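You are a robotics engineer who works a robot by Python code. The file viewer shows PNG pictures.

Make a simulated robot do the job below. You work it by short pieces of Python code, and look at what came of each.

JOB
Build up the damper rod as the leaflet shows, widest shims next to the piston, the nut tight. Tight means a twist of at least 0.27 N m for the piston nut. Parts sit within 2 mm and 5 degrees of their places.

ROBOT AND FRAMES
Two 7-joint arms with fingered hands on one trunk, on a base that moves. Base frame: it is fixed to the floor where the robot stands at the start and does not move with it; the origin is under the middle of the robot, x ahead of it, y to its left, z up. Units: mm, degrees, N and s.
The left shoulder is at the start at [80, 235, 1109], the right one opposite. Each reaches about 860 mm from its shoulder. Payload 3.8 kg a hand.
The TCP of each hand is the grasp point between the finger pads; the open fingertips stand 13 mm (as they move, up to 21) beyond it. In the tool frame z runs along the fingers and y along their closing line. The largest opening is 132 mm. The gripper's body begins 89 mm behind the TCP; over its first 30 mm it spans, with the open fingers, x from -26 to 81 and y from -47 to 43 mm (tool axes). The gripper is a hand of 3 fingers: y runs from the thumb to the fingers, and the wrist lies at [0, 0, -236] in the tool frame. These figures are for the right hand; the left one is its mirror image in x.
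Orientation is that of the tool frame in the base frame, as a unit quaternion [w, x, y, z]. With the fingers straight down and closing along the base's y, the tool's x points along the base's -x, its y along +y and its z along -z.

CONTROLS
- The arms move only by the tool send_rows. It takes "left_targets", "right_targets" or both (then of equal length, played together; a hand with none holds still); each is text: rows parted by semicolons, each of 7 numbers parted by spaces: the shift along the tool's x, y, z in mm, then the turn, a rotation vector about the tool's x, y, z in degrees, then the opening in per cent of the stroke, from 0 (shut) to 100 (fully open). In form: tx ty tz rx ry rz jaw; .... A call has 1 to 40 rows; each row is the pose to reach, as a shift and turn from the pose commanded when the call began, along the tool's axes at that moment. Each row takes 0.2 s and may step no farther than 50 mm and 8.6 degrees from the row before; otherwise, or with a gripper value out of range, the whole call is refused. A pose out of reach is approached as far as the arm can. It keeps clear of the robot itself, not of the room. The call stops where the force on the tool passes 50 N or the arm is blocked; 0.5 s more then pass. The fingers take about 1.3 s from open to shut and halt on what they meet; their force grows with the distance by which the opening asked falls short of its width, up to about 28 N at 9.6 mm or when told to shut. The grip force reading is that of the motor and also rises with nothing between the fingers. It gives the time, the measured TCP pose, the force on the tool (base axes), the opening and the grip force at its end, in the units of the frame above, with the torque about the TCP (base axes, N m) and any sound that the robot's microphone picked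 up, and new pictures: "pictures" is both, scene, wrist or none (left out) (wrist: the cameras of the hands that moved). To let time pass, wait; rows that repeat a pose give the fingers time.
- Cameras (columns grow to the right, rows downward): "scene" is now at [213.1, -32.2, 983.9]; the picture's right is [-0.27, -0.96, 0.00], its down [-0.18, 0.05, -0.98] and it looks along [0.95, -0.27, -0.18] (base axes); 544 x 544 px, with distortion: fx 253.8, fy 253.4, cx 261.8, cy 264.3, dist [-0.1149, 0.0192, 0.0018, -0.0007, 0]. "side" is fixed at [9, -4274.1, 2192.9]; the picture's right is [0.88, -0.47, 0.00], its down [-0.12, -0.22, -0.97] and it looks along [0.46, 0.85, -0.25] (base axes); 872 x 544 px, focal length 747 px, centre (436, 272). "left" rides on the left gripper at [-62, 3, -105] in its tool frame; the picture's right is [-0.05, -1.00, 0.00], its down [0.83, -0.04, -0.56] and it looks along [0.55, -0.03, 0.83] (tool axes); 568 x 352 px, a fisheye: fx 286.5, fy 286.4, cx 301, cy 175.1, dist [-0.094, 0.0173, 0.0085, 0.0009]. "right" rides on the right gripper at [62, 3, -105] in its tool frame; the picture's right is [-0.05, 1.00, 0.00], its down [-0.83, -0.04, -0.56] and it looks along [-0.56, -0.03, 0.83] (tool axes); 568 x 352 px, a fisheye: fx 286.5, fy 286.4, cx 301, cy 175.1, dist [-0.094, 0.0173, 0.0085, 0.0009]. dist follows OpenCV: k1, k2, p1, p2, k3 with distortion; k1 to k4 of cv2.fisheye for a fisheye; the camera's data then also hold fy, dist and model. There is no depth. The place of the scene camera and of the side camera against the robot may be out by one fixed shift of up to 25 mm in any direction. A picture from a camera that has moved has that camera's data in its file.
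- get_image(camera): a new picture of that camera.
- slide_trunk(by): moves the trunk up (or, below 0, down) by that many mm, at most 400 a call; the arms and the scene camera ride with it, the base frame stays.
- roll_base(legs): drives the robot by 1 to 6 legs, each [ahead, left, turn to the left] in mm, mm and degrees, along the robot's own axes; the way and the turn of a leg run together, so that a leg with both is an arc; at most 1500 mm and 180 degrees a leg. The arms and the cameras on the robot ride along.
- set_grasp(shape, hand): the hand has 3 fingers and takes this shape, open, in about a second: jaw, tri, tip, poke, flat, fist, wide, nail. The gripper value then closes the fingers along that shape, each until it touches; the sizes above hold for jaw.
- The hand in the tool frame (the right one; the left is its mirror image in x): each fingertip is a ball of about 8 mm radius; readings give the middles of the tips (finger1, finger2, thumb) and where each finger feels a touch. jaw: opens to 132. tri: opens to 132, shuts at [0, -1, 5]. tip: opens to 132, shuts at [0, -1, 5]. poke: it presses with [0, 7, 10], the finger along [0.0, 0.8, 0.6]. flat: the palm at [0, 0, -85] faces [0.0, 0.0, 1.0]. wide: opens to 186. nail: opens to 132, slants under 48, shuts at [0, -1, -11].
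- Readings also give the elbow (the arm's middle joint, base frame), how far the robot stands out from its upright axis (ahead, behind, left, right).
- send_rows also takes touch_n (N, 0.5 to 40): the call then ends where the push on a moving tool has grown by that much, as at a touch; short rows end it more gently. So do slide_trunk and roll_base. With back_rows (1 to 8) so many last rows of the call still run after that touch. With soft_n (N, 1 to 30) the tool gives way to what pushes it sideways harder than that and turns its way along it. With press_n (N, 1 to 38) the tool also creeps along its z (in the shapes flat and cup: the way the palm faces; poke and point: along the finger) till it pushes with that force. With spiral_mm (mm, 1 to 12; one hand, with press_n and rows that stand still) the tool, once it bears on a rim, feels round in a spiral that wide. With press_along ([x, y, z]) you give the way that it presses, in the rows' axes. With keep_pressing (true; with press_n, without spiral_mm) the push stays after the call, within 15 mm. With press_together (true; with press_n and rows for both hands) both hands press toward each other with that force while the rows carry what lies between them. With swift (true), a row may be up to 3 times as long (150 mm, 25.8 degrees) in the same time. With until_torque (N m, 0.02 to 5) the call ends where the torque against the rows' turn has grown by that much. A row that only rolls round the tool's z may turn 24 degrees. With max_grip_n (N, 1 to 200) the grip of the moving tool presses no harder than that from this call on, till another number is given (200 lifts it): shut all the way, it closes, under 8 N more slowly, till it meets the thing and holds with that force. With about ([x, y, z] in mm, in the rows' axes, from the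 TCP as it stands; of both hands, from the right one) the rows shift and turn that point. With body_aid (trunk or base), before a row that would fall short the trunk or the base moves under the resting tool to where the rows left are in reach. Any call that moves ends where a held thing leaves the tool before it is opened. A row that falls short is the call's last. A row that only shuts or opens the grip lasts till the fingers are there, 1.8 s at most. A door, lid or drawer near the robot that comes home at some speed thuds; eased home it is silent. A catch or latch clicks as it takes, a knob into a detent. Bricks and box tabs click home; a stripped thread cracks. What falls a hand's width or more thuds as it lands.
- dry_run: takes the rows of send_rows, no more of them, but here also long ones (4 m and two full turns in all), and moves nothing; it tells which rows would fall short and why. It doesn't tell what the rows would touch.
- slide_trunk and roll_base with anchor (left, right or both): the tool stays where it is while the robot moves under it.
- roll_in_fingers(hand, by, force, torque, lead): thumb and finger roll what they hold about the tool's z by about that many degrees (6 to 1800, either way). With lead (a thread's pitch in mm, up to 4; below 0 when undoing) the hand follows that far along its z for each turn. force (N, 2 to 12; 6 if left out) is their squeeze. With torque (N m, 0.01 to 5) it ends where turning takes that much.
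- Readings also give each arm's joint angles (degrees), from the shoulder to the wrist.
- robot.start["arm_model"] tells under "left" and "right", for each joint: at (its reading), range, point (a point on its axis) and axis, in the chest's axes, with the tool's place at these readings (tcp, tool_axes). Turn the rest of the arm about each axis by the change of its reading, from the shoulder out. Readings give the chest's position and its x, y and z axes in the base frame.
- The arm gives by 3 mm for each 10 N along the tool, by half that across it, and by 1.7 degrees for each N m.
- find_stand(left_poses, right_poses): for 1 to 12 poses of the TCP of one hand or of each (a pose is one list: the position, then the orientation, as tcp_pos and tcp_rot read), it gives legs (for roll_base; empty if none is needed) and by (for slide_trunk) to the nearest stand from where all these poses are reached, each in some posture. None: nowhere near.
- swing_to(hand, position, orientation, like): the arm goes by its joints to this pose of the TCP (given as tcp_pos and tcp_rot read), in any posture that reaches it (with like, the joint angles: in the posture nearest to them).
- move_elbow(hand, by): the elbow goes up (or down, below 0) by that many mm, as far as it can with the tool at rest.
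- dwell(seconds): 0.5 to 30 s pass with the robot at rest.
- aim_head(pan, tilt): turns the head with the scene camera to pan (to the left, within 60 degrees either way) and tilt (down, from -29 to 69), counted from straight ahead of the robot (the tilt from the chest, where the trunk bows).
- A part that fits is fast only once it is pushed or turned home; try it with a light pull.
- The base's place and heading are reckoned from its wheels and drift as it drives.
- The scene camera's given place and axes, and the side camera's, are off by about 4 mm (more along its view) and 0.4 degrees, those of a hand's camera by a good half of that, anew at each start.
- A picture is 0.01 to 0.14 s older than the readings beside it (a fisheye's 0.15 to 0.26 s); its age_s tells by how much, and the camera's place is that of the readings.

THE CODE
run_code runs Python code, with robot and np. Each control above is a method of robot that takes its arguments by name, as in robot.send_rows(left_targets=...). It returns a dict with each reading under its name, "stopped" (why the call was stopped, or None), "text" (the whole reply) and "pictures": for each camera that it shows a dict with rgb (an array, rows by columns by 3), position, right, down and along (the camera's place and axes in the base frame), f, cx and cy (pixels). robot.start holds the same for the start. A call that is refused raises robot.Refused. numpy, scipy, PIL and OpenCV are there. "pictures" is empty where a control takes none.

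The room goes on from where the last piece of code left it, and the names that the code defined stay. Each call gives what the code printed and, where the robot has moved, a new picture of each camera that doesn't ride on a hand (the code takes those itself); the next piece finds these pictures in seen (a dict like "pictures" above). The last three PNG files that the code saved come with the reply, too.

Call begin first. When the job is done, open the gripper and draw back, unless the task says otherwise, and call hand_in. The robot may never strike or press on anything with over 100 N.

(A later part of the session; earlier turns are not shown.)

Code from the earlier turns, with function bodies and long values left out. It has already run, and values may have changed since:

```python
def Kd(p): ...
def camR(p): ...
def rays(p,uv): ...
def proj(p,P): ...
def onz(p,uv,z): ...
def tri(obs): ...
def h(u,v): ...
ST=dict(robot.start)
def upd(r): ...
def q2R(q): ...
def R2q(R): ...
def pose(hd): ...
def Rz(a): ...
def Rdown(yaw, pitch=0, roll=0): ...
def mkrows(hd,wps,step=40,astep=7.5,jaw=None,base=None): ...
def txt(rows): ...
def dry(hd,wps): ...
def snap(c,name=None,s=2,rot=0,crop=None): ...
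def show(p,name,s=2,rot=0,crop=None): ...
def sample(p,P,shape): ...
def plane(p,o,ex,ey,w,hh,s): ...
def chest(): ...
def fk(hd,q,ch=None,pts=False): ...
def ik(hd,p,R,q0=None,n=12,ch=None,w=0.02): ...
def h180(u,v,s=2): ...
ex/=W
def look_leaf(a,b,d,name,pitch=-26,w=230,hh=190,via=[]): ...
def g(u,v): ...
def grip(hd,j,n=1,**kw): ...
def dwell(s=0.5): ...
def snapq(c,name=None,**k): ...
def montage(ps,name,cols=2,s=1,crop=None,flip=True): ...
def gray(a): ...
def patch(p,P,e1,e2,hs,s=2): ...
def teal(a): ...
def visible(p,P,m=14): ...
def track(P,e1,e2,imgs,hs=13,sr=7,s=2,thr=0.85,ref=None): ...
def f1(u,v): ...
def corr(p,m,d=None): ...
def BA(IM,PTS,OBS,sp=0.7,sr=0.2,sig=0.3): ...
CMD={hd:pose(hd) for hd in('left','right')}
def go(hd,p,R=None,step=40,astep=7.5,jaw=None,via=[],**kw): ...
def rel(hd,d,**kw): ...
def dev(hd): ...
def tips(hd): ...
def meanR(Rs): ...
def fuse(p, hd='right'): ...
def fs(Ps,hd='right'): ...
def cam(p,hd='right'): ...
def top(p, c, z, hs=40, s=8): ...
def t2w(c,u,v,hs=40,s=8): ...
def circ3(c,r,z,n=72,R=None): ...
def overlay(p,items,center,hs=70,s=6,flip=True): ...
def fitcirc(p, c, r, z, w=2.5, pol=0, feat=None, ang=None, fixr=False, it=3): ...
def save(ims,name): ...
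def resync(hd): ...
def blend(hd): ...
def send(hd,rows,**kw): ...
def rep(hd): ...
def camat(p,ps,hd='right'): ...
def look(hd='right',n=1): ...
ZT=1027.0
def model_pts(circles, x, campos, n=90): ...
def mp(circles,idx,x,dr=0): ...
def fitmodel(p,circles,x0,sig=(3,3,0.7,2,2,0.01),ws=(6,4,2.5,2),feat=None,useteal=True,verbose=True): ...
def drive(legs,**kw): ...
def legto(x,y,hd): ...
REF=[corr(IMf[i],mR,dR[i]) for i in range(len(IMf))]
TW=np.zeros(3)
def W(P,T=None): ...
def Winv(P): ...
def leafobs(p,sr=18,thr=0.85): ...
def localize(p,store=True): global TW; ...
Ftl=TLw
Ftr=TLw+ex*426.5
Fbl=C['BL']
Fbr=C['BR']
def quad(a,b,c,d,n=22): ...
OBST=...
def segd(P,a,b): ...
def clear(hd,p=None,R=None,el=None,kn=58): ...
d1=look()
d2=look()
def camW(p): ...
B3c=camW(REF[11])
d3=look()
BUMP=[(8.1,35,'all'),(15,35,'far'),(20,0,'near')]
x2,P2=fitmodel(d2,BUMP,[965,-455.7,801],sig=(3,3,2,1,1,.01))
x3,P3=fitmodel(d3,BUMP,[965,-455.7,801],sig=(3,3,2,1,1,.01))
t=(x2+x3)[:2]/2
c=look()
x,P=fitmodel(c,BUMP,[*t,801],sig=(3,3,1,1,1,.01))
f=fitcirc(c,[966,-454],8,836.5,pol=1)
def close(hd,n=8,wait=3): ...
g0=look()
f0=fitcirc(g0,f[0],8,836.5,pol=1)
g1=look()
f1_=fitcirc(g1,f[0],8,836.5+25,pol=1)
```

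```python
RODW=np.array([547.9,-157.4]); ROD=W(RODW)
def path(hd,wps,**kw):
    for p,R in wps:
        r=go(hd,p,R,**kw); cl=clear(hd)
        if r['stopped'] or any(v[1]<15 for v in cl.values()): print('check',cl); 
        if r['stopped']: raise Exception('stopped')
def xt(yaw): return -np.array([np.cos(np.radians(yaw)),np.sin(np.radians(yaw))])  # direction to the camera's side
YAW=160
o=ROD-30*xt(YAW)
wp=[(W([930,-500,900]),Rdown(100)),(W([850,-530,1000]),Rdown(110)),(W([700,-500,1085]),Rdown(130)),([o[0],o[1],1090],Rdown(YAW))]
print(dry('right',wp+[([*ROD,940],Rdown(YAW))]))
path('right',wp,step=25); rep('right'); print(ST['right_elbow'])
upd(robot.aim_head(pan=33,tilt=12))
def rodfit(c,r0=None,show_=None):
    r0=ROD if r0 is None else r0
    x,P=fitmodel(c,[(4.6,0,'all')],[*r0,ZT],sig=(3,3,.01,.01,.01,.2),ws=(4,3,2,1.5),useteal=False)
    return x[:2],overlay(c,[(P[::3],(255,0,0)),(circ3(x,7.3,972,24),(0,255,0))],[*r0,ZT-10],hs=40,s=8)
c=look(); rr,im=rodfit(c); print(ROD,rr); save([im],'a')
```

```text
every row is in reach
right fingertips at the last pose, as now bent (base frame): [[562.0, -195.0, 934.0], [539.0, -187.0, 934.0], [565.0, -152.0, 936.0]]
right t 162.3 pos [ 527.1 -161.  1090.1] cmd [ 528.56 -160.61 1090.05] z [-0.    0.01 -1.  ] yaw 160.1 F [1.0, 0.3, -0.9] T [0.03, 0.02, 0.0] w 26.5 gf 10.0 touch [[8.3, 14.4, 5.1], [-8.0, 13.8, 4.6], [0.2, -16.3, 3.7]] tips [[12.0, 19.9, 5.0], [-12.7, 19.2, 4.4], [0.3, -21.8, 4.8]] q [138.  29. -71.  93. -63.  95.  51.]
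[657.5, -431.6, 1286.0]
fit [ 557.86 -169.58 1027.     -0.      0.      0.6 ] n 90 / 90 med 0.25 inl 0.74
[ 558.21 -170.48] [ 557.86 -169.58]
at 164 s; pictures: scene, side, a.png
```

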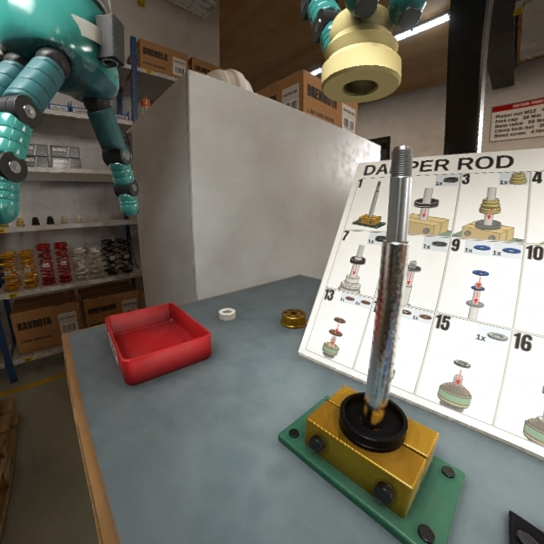

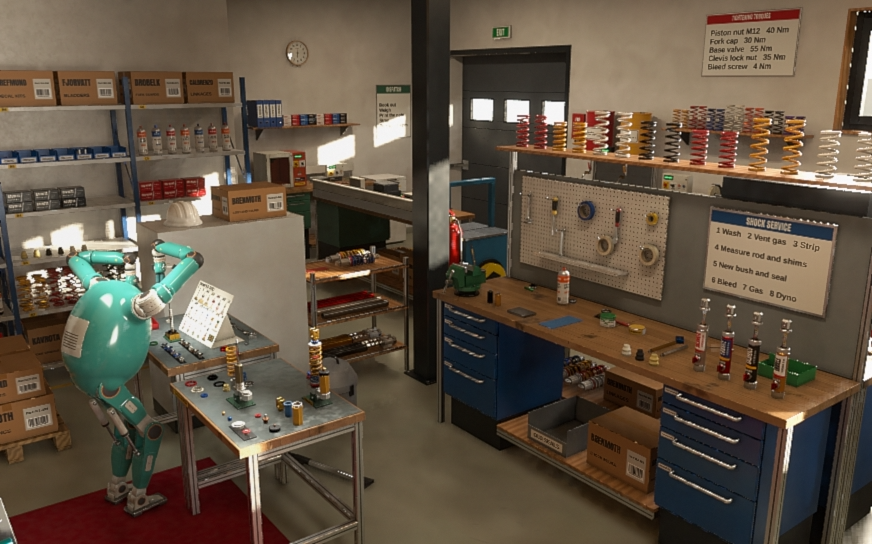

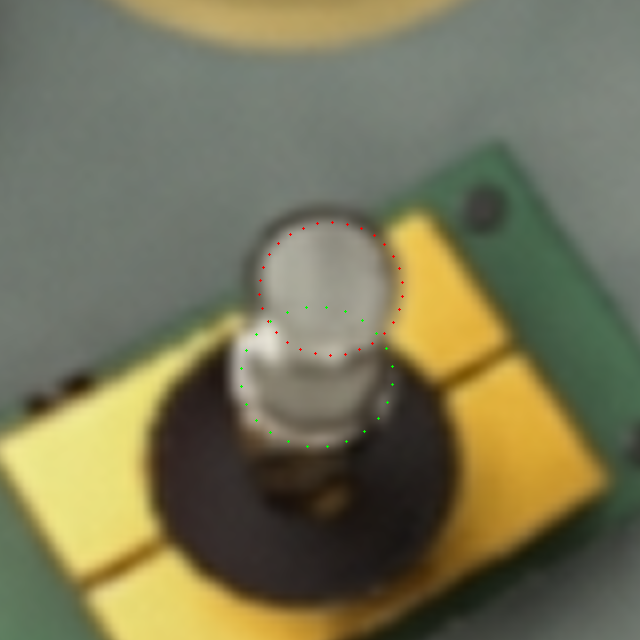

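```python
ROD=np.array([558.2,-170.1])
f=fitcirc(c,CMD['right'][0],8,CMD['right'][0][2]-0.4,pol=1); off=f[0]-CMD['right'][0][:2]; print(f,off)
go('right',[*(ROD-off),1072],step=8); rep('right')
S1=snap('scene')
r=rel('right',[0,0,-52],step=3,touch_n=3); rep('right')
c=look(); S2=snap('scene'); f=fitcirc(c,ROD,8,CMD['right'][0][2]-0.4,pol=1); print(f)
rr,im=rodfit(c)
save([overlay(S1,[],[*ROD,1020],hs=80,s=4,flip=False),overlay(S2,[],[*ROD,1000],hs=80,s=4,flip=False),im],'a')
```

```text
(array([ 528.86, -161.09]), np.float64(7.983328599417433), 90, 0.022886014709508906) [ 0.3  -0.48]
right t 165.8 pos [ 559.6 -170.3 1072.4] cmd [ 558.46 -169.84 1072.13] z [ 0.  0. -1.] yaw 160.0 F [-0.8, 0.1, -0.6] T [-0.02, 0.01, 0.0] w 26.5 gf 10.2 touch [[8.9, 14.6, 5.7], [-8.3, 13.6, 5.0], [-0.1, -16.3, 3.8]] tips [[12.0, 19.9, 5.0], [-12.7, 19.2, 4.4], [0.3, -21.8, 4.8]] q [134.  32. -72.  94. -65.  94.  48.]
right t 169.7 pos [ 558.2 -169.8 1020.3] cmd [ 558.4  -169.83 1020.18] z [ 0. -0. -1.] yaw 160.0 F [0.1, 1.1, -0.2] T [0.02, -0.02, 0.0] w 26.5 gf 10.3 touch [[8.6, 13.9, 5.3], [-8.0, 13.5, 4.6], [-0.5, -16.4, 4.0]] tips [[12.0, 19.9, 5.0], [-12.7, 19.2, 4.4], [0.3, -21.8, 4.8]] q [130.  31. -75.  98. -69.  90.  50.]
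(array([ 558.68, -170.31]), np.float64(8.02871947534948), 71, 0.028025006589746937)
fit [ 556.87 -170.12 1027.      0.     -0.     -0.17] n 90 / 90 med 0.11 inl 1.00
at 170 s; pictures: scene, side, a.png
```

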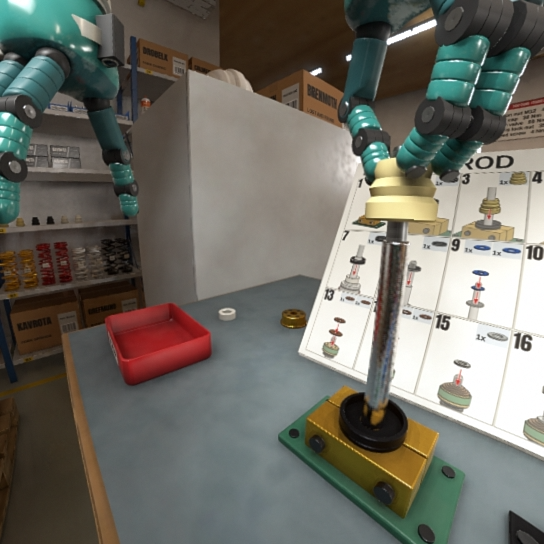

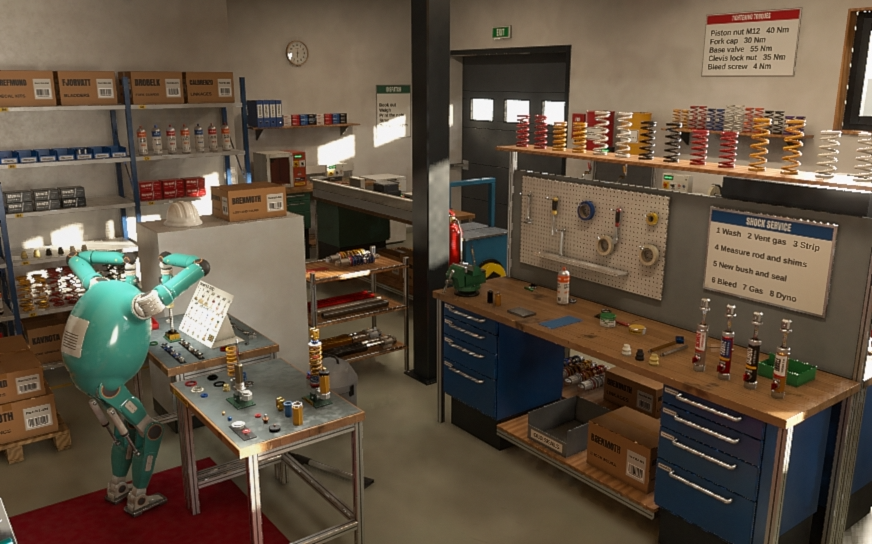

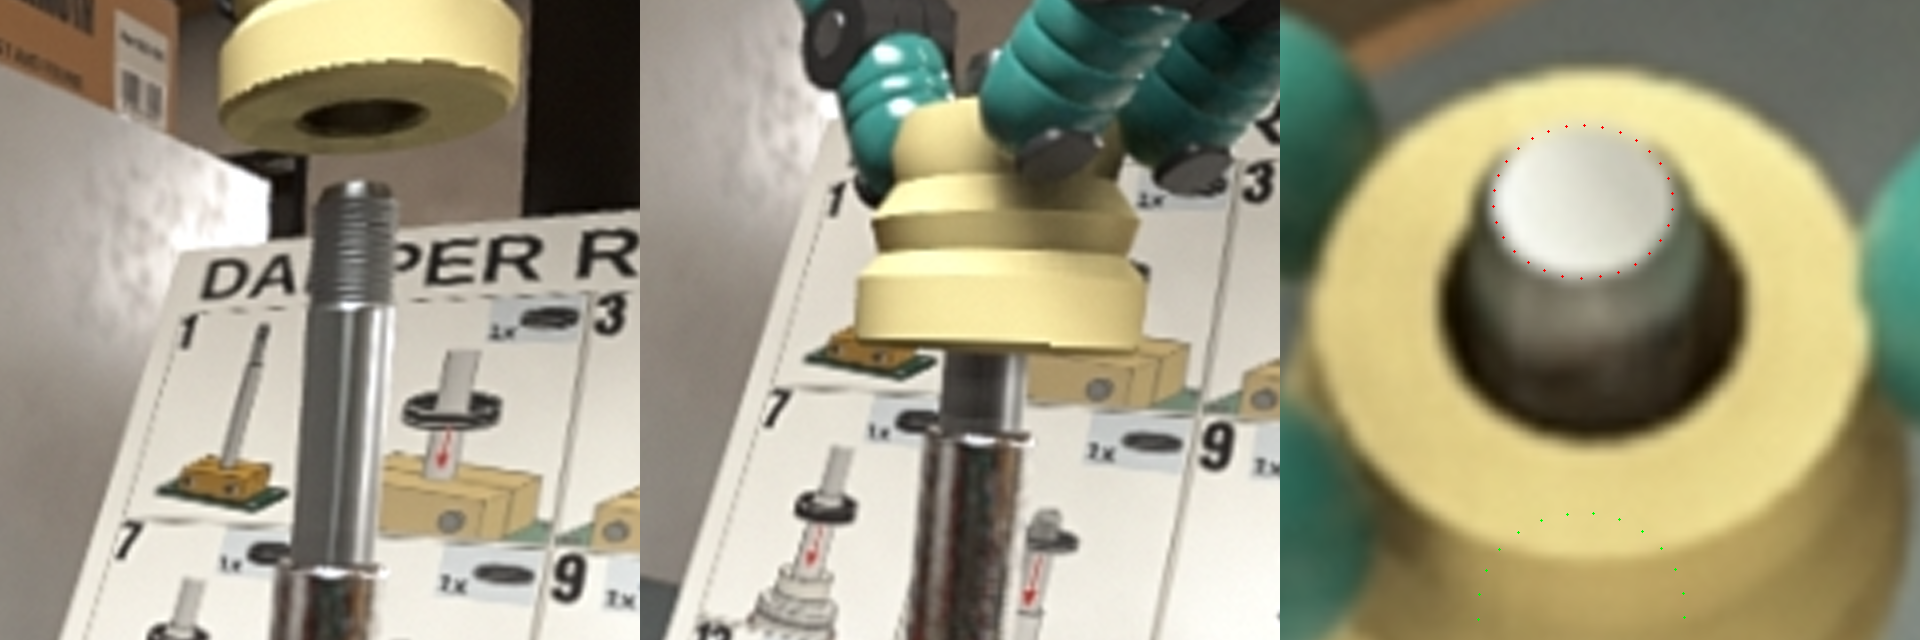

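```python
d=rr-f[0]; rel('right',[d[0],d[1],-3],step=3,touch_n=3)
c=look(); S1=snap('scene'); f=fitcirc(c,ROD,8,CMD['right'][0][2]-0.4,pol=1); rr,im=rodfit(c,rr); print(f[0],rr)
r=rel('right',[0,0,-30],step=1.5,touch_n=4); rep('right')
if not r['stopped']:
    r=rel('right',[0,0,940-CMD['right'][0][2]],step=2.5,touch_n=4); rep('right')
S2=snap('scene')
save([overlay(S1,[],[*ROD,1000],hs=80,s=4,flip=False),overlay(S2,[],[*ROD,930],hs=160,s=2,flip=False),im],'a')
```

```text
fit [ 556.99 -170.04 1027.      0.     -0.     -0.12] n 90 / 90 med 0.11 inl 0.96
[ 556.94 -170.13] [ 556.99 -170.04]
right t 175.9 pos [ 556.4 -167.7  988.2] cmd [ 556.61 -169.68  987.44] z [ 0. -0. -1.] yaw 160.0 F [-0.9, -1.5, 2.0] T [-0.02, -0.01, 0.01] w 26.5 gf 9.9 touch [[9.0, 15.3, 4.8], [-7.9, 14.8, 5.1], [0.6, -16.4, 4.0]] tips [[12.0, 19.9, 5.0], [-12.7, 19.2, 4.4], [0.3, -21.8, 4.8]] q [128.  30. -77. 100. -72.  87.  51.]
right t 180.0 pos [ 556.9 -171.2  939.3] cmd [ 556.66 -169.93  939.88] z [ 0. -0. -1.] yaw 160.0 F [0.9, 0.0, 0.6] T [-0.05, 0.0, 0.02] w 25.8 gf 10.0 touch [[8.9, 15.7, 4.5], [-8.7, 13.9, 5.6], [-0.1, -15.9, 4.6]] tips [[12.0, 19.9, 5.0], [-12.7, 19.2, 4.4], [0.3, -21.8, 4.8]] q [124.  29. -80. 102. -78.  83.  53.]
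at 180 s; pictures: scene, side, a.png
```

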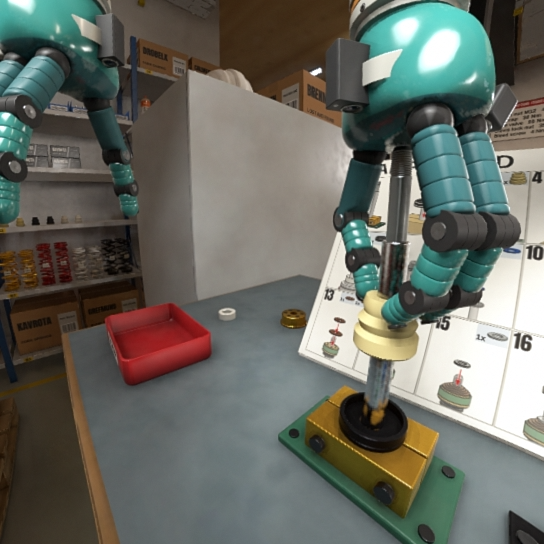

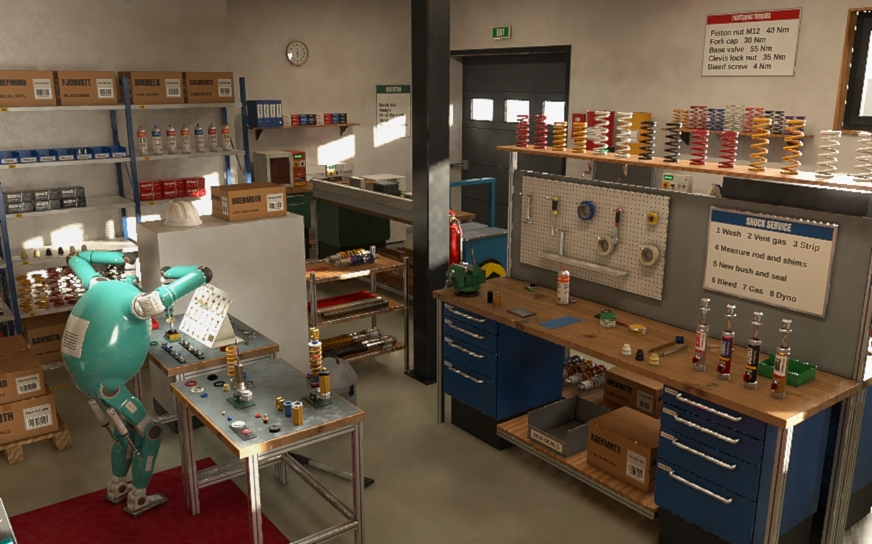

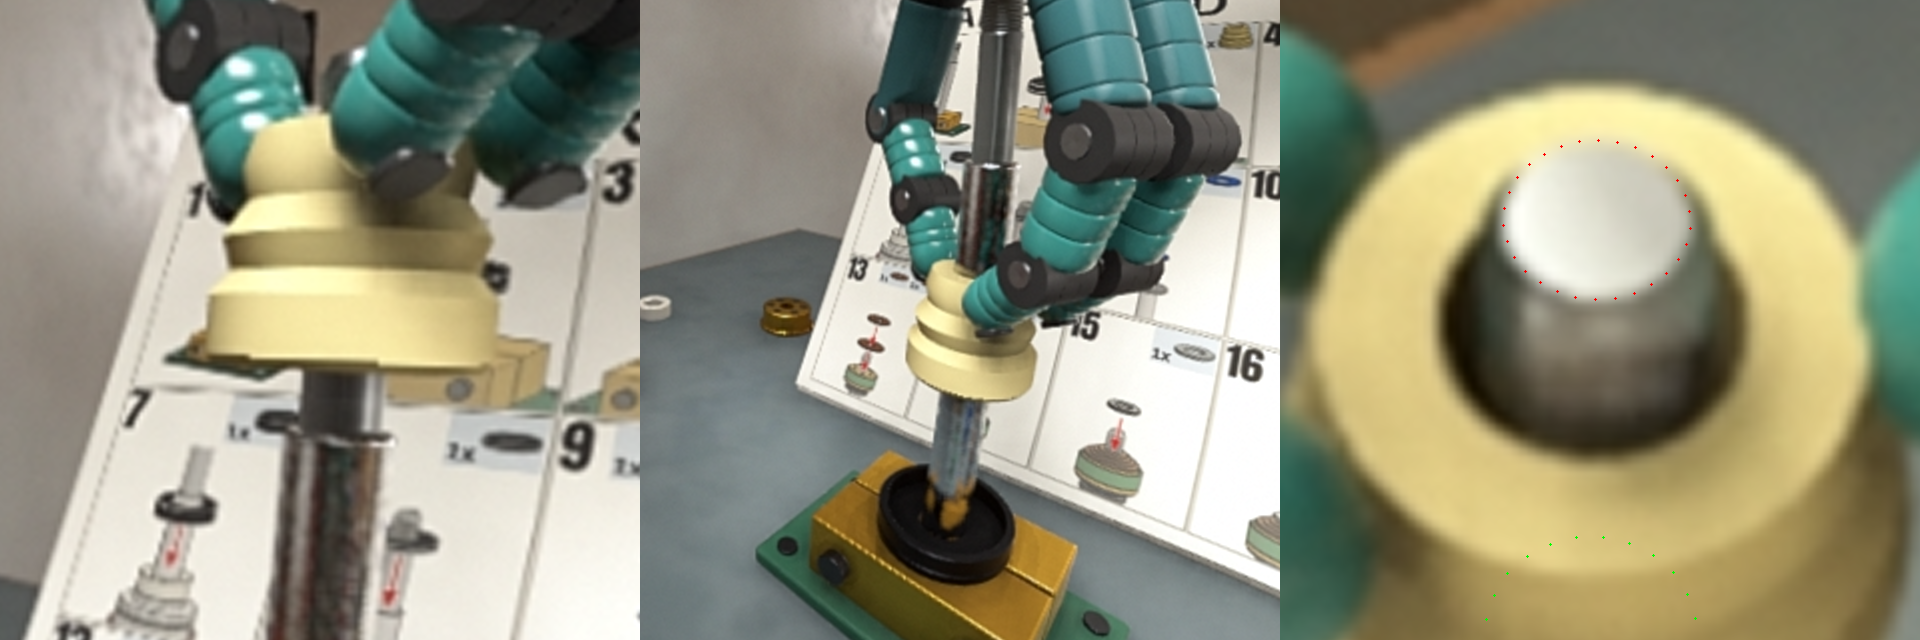

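```python
ROD=np.array([557.0,-170.1])
r=grip('right',42,n=4); rep('right')
go('right',[*ROD,1062],step=20)
S1=snap('scene')
save([overlay(S1,[],[*ROD,860],hs=90,s=5,flip=False)],'a')
```

```text
right t 182.0 pos [ 556.8 -171.1  939.6] cmd [ 556.66 -169.93  939.88] z [ 0.  0. -1.] yaw 160.0 F [0.3, -0.1, -0.3] T [-0.01, -0.03, 0.02] w 55.0 gf 0.0 touch None tips [[11.9, 34.8, 5.1], [-12.2, 35.4, 4.6], [0.6, -36.9, 4.1]] q [124.  29. -80. 102. -77.  83.  53.]
at 184 s; pictures: scene, side, a.png
```

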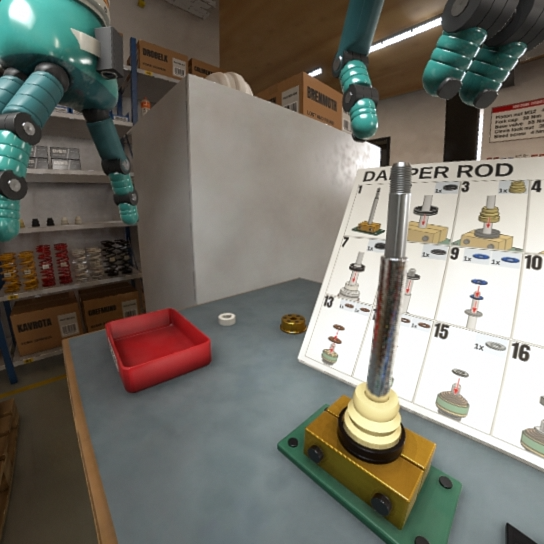

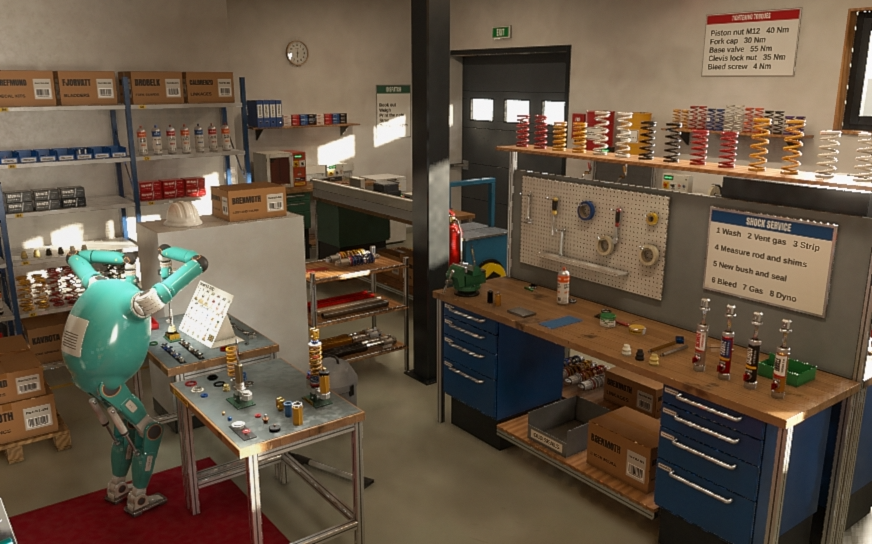

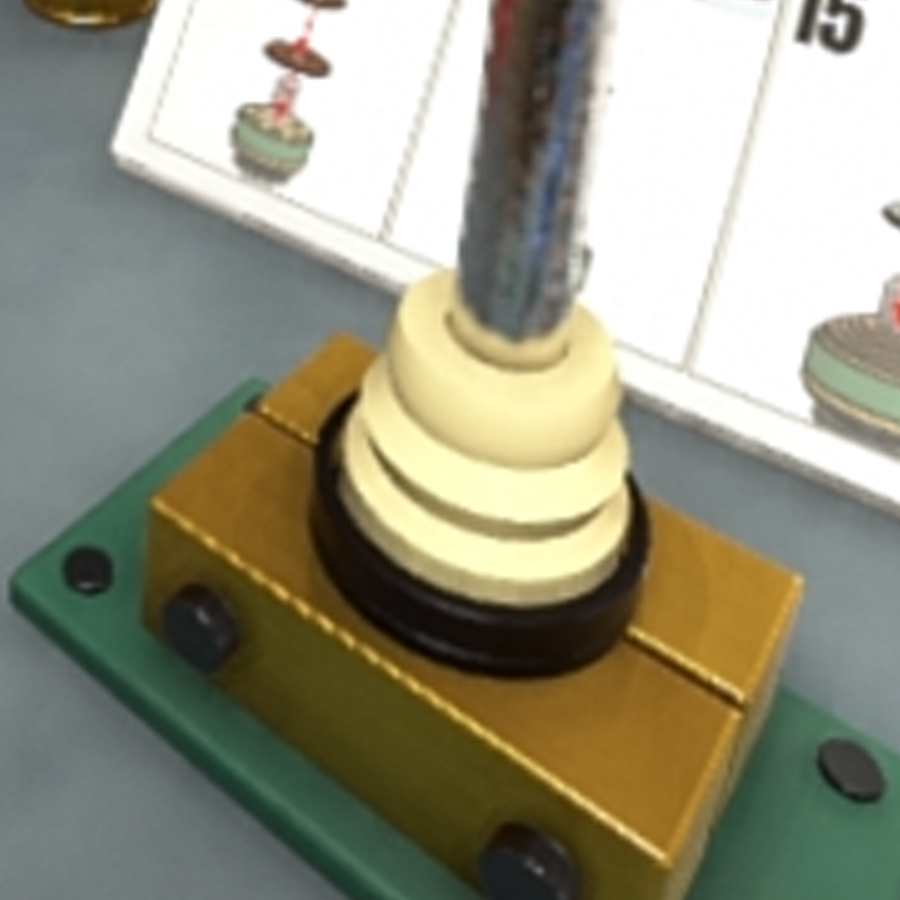

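```python
t=W([755,-473])
for yaw in (100,120,135,150): print(yaw,clear('right',np.r_[t,815],Rdown(yaw),np.array([650,-740,1150.]),kn=62))
path('right',[(W([640,-400,1080]),Rdown(150)),(W([740,-510,1000]),Rdown(135)),(W([755,-480,900]),Rdown(135))],step=30,jaw=55)
go('right',[*t,850],step=15); rep('right'); print(clear('right'))
c=look()
RED=[(24,12,'far'),(24,0,'near'),(8.2,3,'near'),(8.2,0,'far')]
x,P=fitmodel(c,RED,[*t,801],sig=(4,4,1,.5,.5,.01),ws=(10,6,4,2))
print(fitcirc(c,x,8.2,802.5),fitcirc(c,x,24,813,ang=np.arange(55,215,4)),fitcirc(c,x,24,801,ang=np.arange(235,395,4)))
save([overlay(c,[(P,(0,255,0))],x[:3],hs=70,s=6)],'a')
```

```text
100 {'leaf': ('box', 21), 'spring': ('cam', 81)}
120 {'leaf': ('body', 22), 'spring': ('cam', 91)}
135 {'leaf': ('body', 18), 'spring': ('f1', 93)}
150 {'leaf': ('body', 16), 'spring': ('f1', 80)}
right t 190.3 pos [ 758.3 -490.9  850.1] cmd [ 758.38 -490.62  850.03] z [ 0. -0. -1.] yaw 135.0 F [0.3, 0.5, -0.2] T [-0.01, -0.01, -0.01] w 72.3 gf 0.1 touch None tips [[11.3, 44.5, 4.6], [-12.0, 43.8, 4.4], [0.0, -45.5, 3.1]] q [ 92.  86. -80. 120. -90.  74.  34.]
{'leaf': ('t1', 25), 'spring': ('f1', 95)}
fit [ 762.47 -486.5   803.67   -0.4     0.28    0.  ] n 176 / 176 med 0.45 inl 0.52
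(array([ 762.29, -486.33]), np.float64(8.257047553715006), 90, 0.1235115783158367) (array([ 762.38, -486.53]), np.float64(25.522755407035184), 40, 0.0502069250965107) (array([ 759.33, -482.25]), np.float64(27.635097510001494), 40, 0.10953640698468625)
at 191 s; pictures: scene, side, a.png
```

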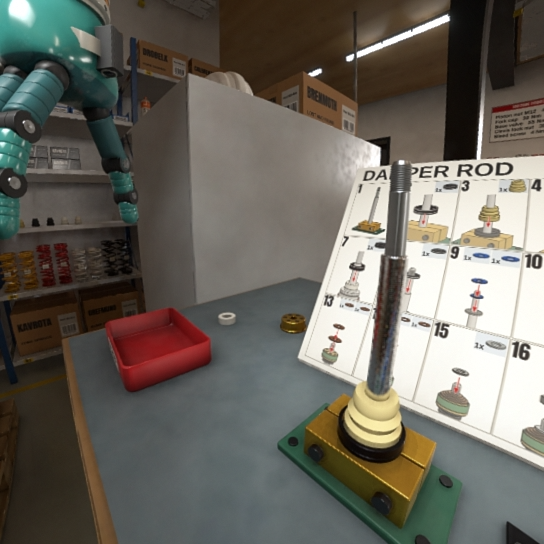

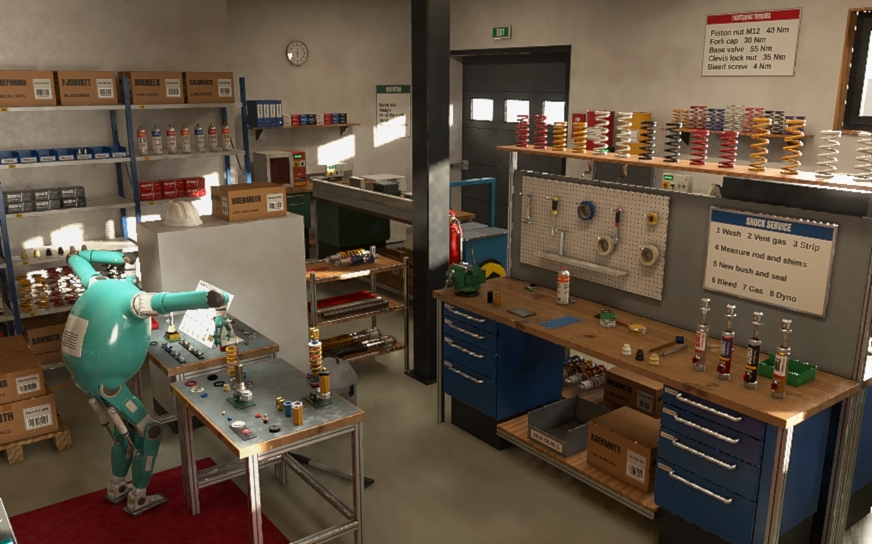

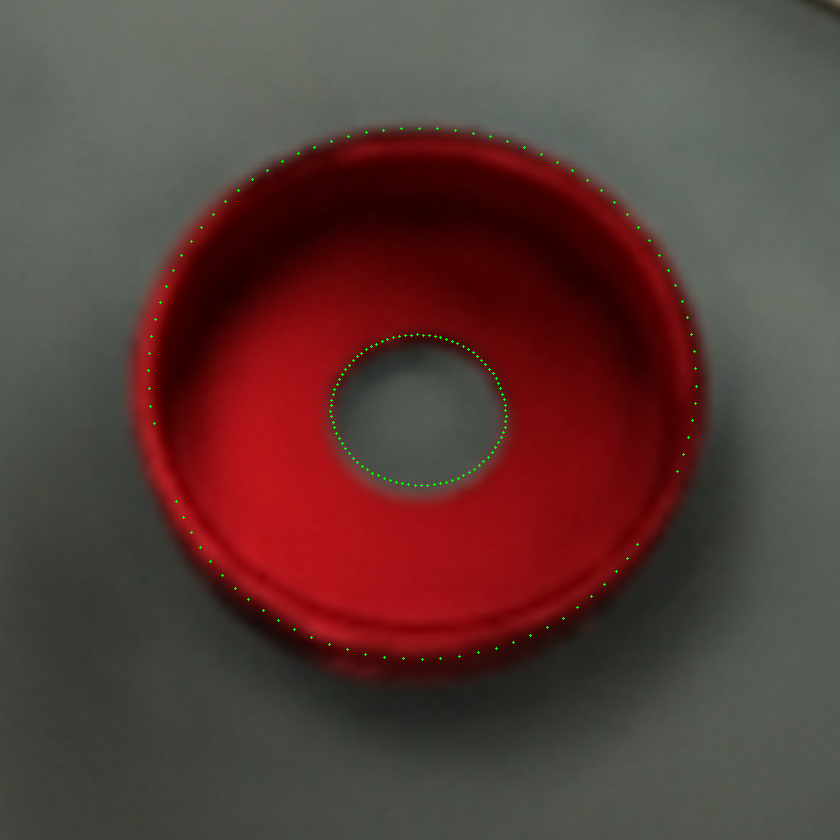

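```python
RED=[(25.5,12,'far'),(25.5,0,'near'),(8.4,3,'near'),(8.4,0,'far')]
x,P=fitmodel(c,RED,[762.3,-486.4,801],sig=(4,4,1,.5,.5,.01))
go('right',[x[0],x[1],828],Rdown(125),step=10,touch_n=3)
r=go('right',[x[0],x[1],815.5],step=2,touch_n=2); rep('right'); print(clear('right'))
close('right',8)
g0=look(); x0,P=fitmodel(g0,RED,[*x[:2],801],sig=(3,3,2,3,3,.01))
rel('right',[0,0,25],step=8); rep('right')
g1=look(); x1,P=fitmodel(g1,RED,[*x0[:2],826],sig=(3,3,2,3,3,.01))
HELD=CMD['right'][1].T@(x1[:3]-CMD['right'][0]); print(HELD)
save([overlay(g1,[(P,(0,255,0))],x1[:3],hs=90,s=4)],'b')
```

```text
fit [ 762.43 -486.53  801.13    0.11    0.2     0.  ] n 174 / 174 med 0.18 inl 0.86
right t 193.9 pos [ 763.7 -487.2  815. ] cmd [ 762.68 -486.66  815.4 ] z [ 0.   -0.01 -1.  ] yaw 124.8 F [0.3, 0.4, -0.6] T [0.0, -0.04, 0.01] w 72.3 gf 0.1 touch None tips [[11.3, 44.5, 4.6], [-12.0, 43.8, 4.4], [0.0, -45.5, 3.1]] q [ 90.  83. -83. 118. -93.  70.  45.]
{'leaf': ('body', 17), 'spring': ('cam', 100)}
right t 196.5 pos [ 763.5 -487.2  814.9] cmd [ 762.68 -486.66  815.4 ] z [ 0. -0. -1.] yaw 124.8 F [0.7, 0.0, 0.4] T [0.02, 0.02, -0.03] w 45.0 gf 8.0 touch [[8.6, 25.2, 4.6], [-8.6, 24.5, 4.6], [0.7, -24.4, 4.0]] tips [[11.8, 30.0, 5.0], [-12.1, 30.0, 4.4], [-0.3, -31.0, 4.0]] q [ 90.  83. -83. 118. -93.  70.  45.]
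fit [ 761.8  -487.05  801.89    0.42    0.08    0.  ] n 165 / 174 med 0.11 inl 0.98
right t 198.2 pos [ 762.4 -487.7  839.4] cmd [ 762.63 -486.84  840.23] z [ 0.01 -0.   -1.  ] yaw 124.8 F [0.3, 0.7, -1.0] T [0.02, -0.01, -0.03] w 45.0 gf 7.8 touch [[9.1, 25.5, 4.7], [-8.9, 24.5, 4.6], [0.7, -23.8, 4.2]] tips [[11.8, 30.0, 5.0], [-12.1, 30.0, 4.4], [-0.3, -31.0, 4.0]] q [ 92.  85. -82. 119. -91.  73.  44.]
fit [ 761.66 -487.06  826.55    0.35   -0.23    0.  ] n 163 / 174 med 0.12 inl 0.97
[-0.41  0.94 13.68]
at 199 s; pictures: scene, side, b.png
```

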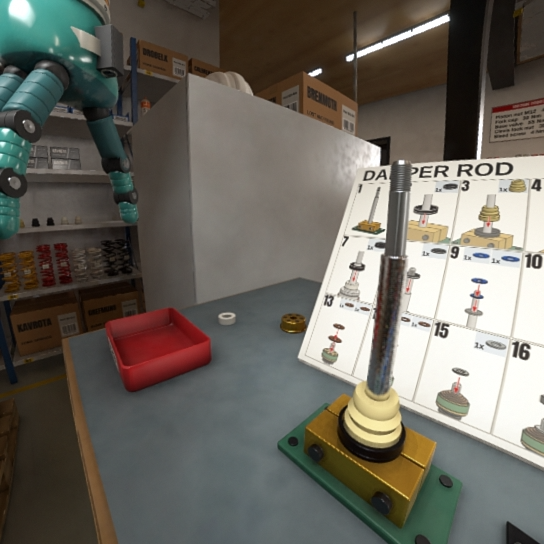

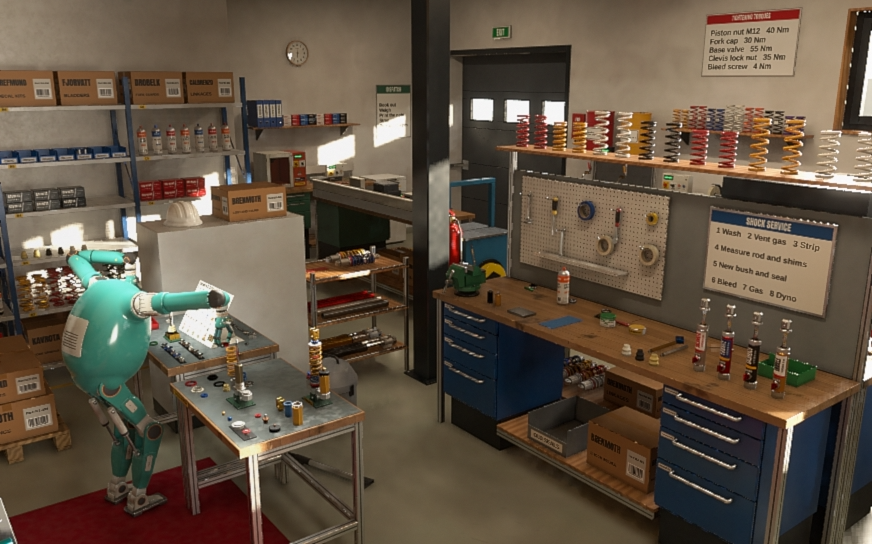

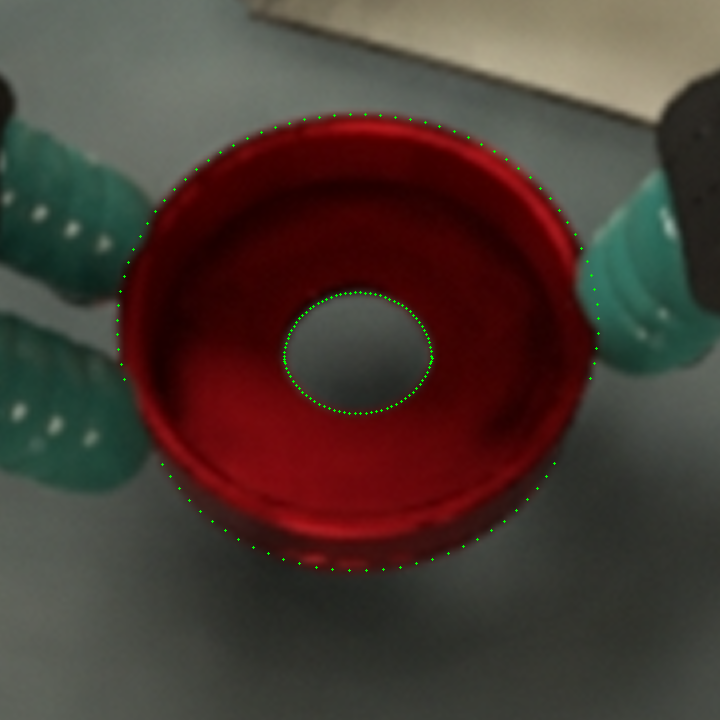

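```python
def heldfit(c,model,hd='right',sig=(2,2,1,3,3,.01),**k):
    global HELD
    p,R=c['tcp']; x,P=fitmodel(c,model,p+R@HELD,sig=sig,**k); HELD=R.T@(x[:3]-p); return x,P
def over(hd,zb,yaw=None,**kw):
    R=CMD[hd][1] if yaw is None else Rdown(yaw)
    return go(hd,np.r_[ROD,zb]-R@HELD,R,**kw)
def thread_main(model,h,hd='right',zend=940,**k):
    global ROD
    c=look(hd); x,P=heldfit(c,model,hd,**k); over(hd,ZT+6,step=5)
    r=over(hd,max(980,ZT-h-12),step=3,touch_n=3); rep(hd)
    if r['stopped']: return False
    c=look(hd); x,P=heldfit(c,model,hd,**k); rr,im=rodfit(c); d=rr-x[:2]; print('offset',d)
    save([overlay(c,[(P,(0,255,0))],x[:3],hs=80,s=4),im],'a')
    if np.linalg.norm(rr-ROD)>2.5: print('rod fit odd'); return False
    ROD=rr; rel(hd,[d[0],d[1],-1],touch_n=3)
    r=rel(hd,[0,0,962-x[2]],step=1.5,touch_n=4); rep(hd)
    if r['stopped']: return False
    r=rel(hd,[0,0,zend-CMD[hd][0][2]],step=2.5,touch_n=4); rep(hd)
    return not r['stopped']
path('right',[(W([750,-490,900]),Rdown(125)),(W([700,-500,1060]),Rdown(135)),(W([600,-330,1065]),Rdown(150))],step=25)
over('right',ZT+20,160,step=25)
print(thread_main(RED,12))
```

```text
fit [ 557.37 -170.01 1046.9    -1.65   -0.82   -0.  ] n 166 / 174 med 0.19 inl 0.81
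right t 209.6 pos [ 557.5 -168.7 1016.4] cmd [ 557.42 -169.21 1016.28] z [ 0.  0. -1.] yaw 160.1 F [-0.3, 0.4, 0.6] T [-0.01, -0.03, 0.0] w 44.9 gf 8.0 touch [[8.6, 25.3, 5.4], [-8.5, 24.7, 5.7], [-0.3, -24.8, 4.1]] tips [[11.8, 30.0, 5.0], [-12.1, 30.0, 4.4], [-0.3, -31.0, 4.0]] q [128.  30. -75.  98. -71.  90.  50.]
fit [ 557.4  -169.78 1002.49   -0.44   -5.04   -0.  ] n 167 / 174 med 0.31 inl 0.69
fit [ 555.77 -170.9  1027.      0.     -0.      0.02] n 90 / 90 med 0.09 inl 1.00
offset [-1.63 -1.12]
right t 216.3 pos [ 555.4 -169.7  974.4] cmd [ 555.76 -170.18  974.63] z [ 0.  0. -1.] yaw 160.1 F [0.2, -0.3, -0.2] T [0.0, 0.0, 0.02] w 44.9 gf 7.4 touch [[9.1, 25.3, 4.5], [-8.6, 24.0, 5.2], [0.1, -23.8, 4.4]] tips [[11.8, 30.0, 5.0], [-12.1, 30.0, 4.4], [-0.3, -31.0, 4.0]] q [125.  30. -77. 101. -75.  86.  52.]
right t 219.5 pos [ 556.1 -171.   939.1] cmd [ 555.82 -170.32  939.85] z [ 0.  0. -1.] yaw 160.1 F [0.4, 0.1, -0.8] T [0.04, -0.03, -0.01] w 44.9 gf 8.0 touch [[8.6, 25.3, 5.7], [-9.3, 24.3, 4.5], [0.3, -25.0, 3.4]] tips [[11.8, 30.0, 5.0], [-12.1, 30.0, 4.4], [-0.3, -31.0, 4.0]] q [122.  29. -80. 102. -78.  84.  53.]
True
at 219 s; pictures: scene, side, a.png
```

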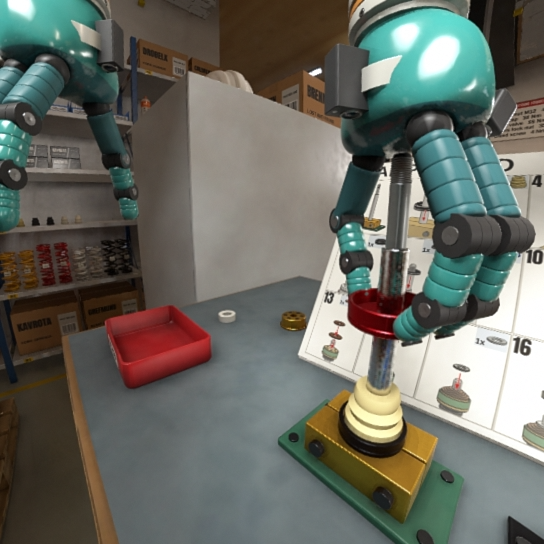

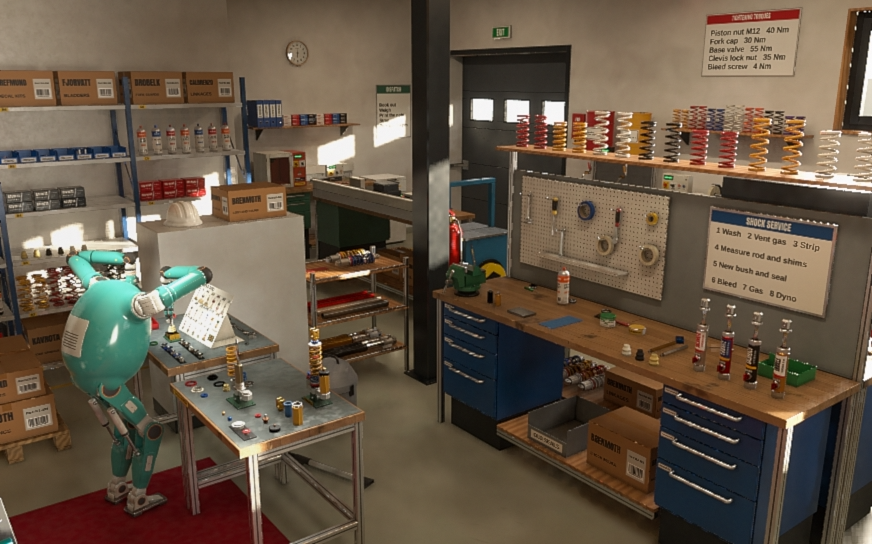

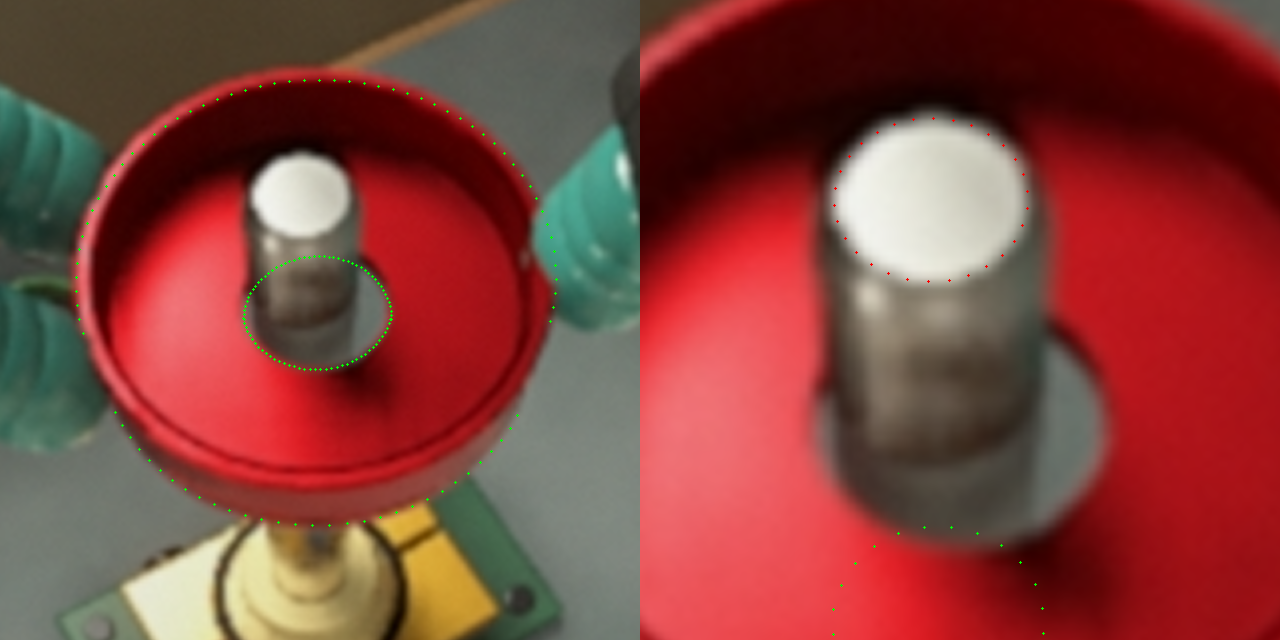

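```python
r=grip('right',52,n=4); rep('right')
go('right',[*ROD,1062],step=20)
S1=snap('scene')
save([overlay(S1,[],[*ROD,870],hs=90,s=4,flip=False)],'a')
# leaflet stand: front sheet, base plate, gussets
print('gusset',Winv(onz(d1,g(650,262),803)),Winv(onz(d1,g(360,288),803)),Winv(onz(d1,g(630,66),803)),'base',Winv(onz(d1,g(688,382),803)))
SEALP=np.array([947,-368.5]); print(Winv([*SEALP,0]))
g1_=Winv(onz(d1,g(650,262),803)); uo=(g1_-Fbl)@ex; print('gusset u',uo)
gq=lambda u:quad(Fbl+ex*u,g1_+ex*(u-uo),Ftl+ex*u,Ftl+ex*u,14)
OBST['leaf']=np.vstack([quad(Ftl,Ftr,Fbr,Fbl,40),gq(uo),gq(426.5-uo)])
def elbows(hd,p,R):
    out=[]
    for q,m in ik(hd,p,R,q0=[100,62,-81,57,-83,80,33],n=1): out.append((q,fk(hd,q,pts=True)[3]))
    return out
for yaw,pi,ro in [(100,0,0),(100,-10,0),(100,-15,0),(120,-12,0),(140,-12,0)]:
    R=Rdown(yaw,pi,ro); p=np.r_[SEALP,818]
    for q,e in elbows('right',p,R): print(yaw,pi,q.round(),e.round(),clear('right',p,R,e))
```

```text
right t 221.2 pos [ 556.1 -171.1  939.3] cmd [ 555.82 -170.32  939.85] z [ 0.  0. -1.] yaw 160.1 F [0.5, -0.7, -0.1] T [-0.03, -0.03, 0.0] w 67.9 gf 0.0 touch None tips [[11.7, 41.6, 5.9], [-11.9, 42.4, 5.0], [-0.1, -42.9, 3.8]] q [122.  29. -80. 102. -78.  84.  53.]
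gusset [ 855.37 -292.1   803.  ] [ 691.08 -327.31  803.  ] [796.74 -43.27 803.  ] base [ 886.43 -371.88  803.  ]
[ 940.89 -346.96    0.  ]
gusset u 333.33647315886975
100 0 [102.  49. -88.  53. -80.  76.  39.] [ 735. -569. 1120.] {'leaf': ('fore', -9)}
100 -10 [ 98.  54. -83.  57. -75.  72.  35.] [ 734. -602. 1112.] {'leaf': ('fore', 20)}
100 -15 [ 95.  56. -80.  57. -72.  70.  32.] [ 733. -616. 1106.] {'leaf': ('fore', 35)}
120 -12 [ 98.  51. -84.  48. -70.  76.   9.] [ 735. -584. 1108.] {'leaf': ('fore', 25)}
140 -12 [100.  45. -86.  38. -67.  81. -15.] [ 733. -552. 1104.] {'leaf': ('fore', 15)}
at 223 s; pictures: scene, side, a.png
```

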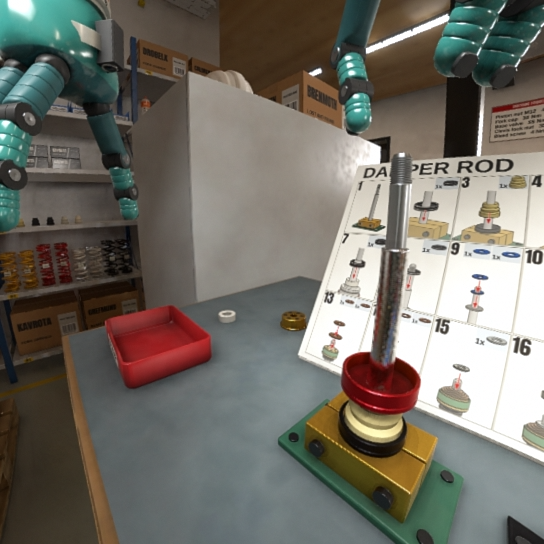

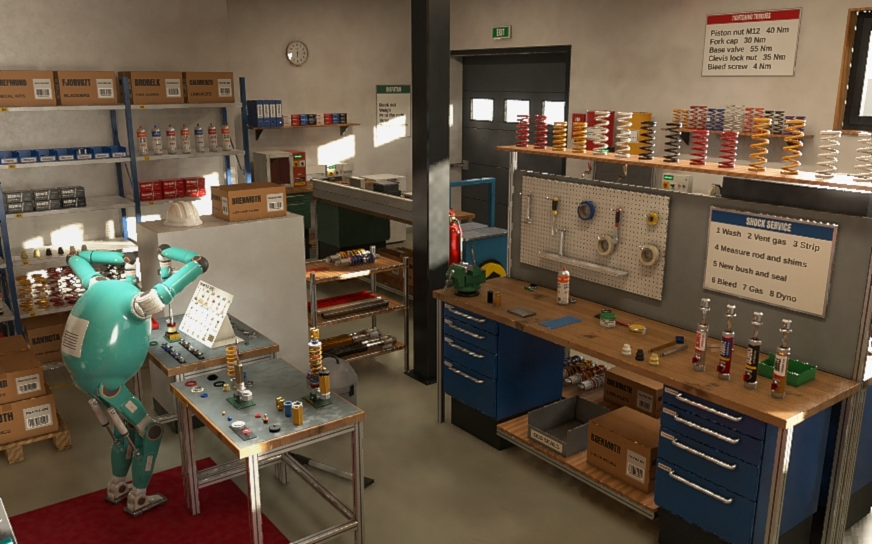

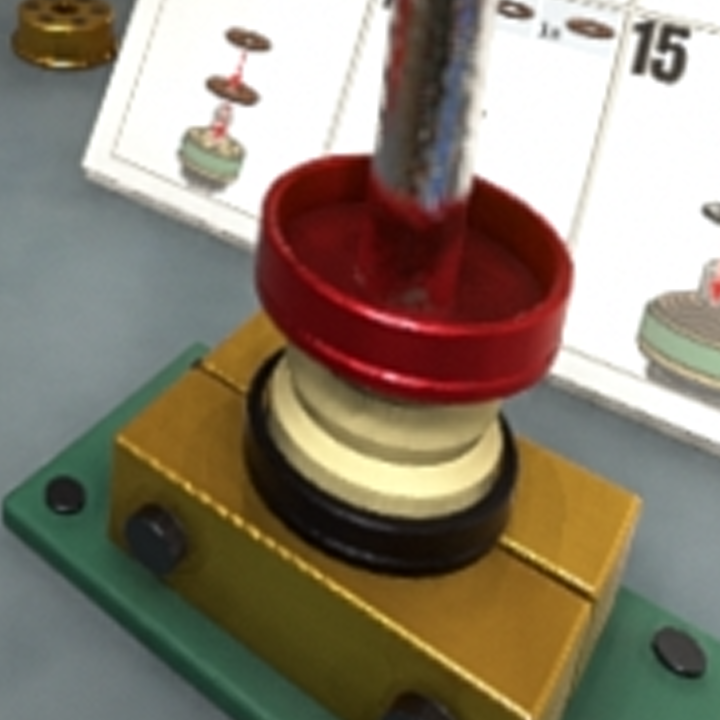

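```python
RS=Rdown(105,-18)
path('right',[(W([640,-400,1080]),Rdown(140)),(W([800,-520,1020]),Rdown(115)),(W([940,-470,900]),RS)],step=30,jaw=52)
print(ST['right_elbow'],clear('right'))
go('right',[SEALP[0]+5,SEALP[1]-35,865],RS,step=8,touch_n=4); rep('right'); print(ST['right_elbow'],clear('right'))
e1=look()
go('right',[SEALP[0],SEALP[1]-8,855],RS,step=6,touch_n=4); rep('right'); print(ST['right_elbow'],clear('right'))
e2=look(); upd(robot.aim_head(pan=-20,tilt=5))
save([overlay(e,[(circ3(SEALP,8,833),(0,255,0)),(circ3(SEALP,22.5,825),(0,255,0)),(circ3(SEALP,22.5,801),(255,0,0))],[*SEALP,820],hs=70,s=6) for e in (e1,e2)],'a')
```

```text
[707.9, -714.3, 1147.2] {'leaf': ('f1', 114)}
right t 233.2 pos [ 952.6 -405.1  864.9] cmd [ 952.3  -404.3   864.95] z [-0.08  0.29 -0.95] yaw 105.1 F [-0.4, 0.3, -0.2] T [0.0, -0.02, 0.02] w 68.0 gf 0.1 touch None tips [[11.7, 41.6, 5.9], [-11.9, 42.4, 5.0], [0.6, -43.8, 4.1]] q [ 96.  62. -76.  59. -69.  75.  23.]
[730.8, -646.3, 1126.1] {'leaf': ('fore', 80)}
right t 235.4 pos [ 946.2 -374.7  855.7] cmd [ 946.73 -375.9   855.23] z [-0.09  0.3  -0.95] yaw 105.3 F [-0.7, -0.7, -0.7] T [0.02, 0.01, -0.04] w 68.0 gf 0.2 touch None tips [[11.7, 41.6, 5.9], [-11.9, 42.4, 5.0], [0.2, -42.6, 4.6]] q [ 96.  58. -76.  57. -69.  74.  25.]
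[730.5, -627.6, 1119.2] {'leaf': ('fore', 55)}
at 237 s; pictures: scene, side, a.png
```

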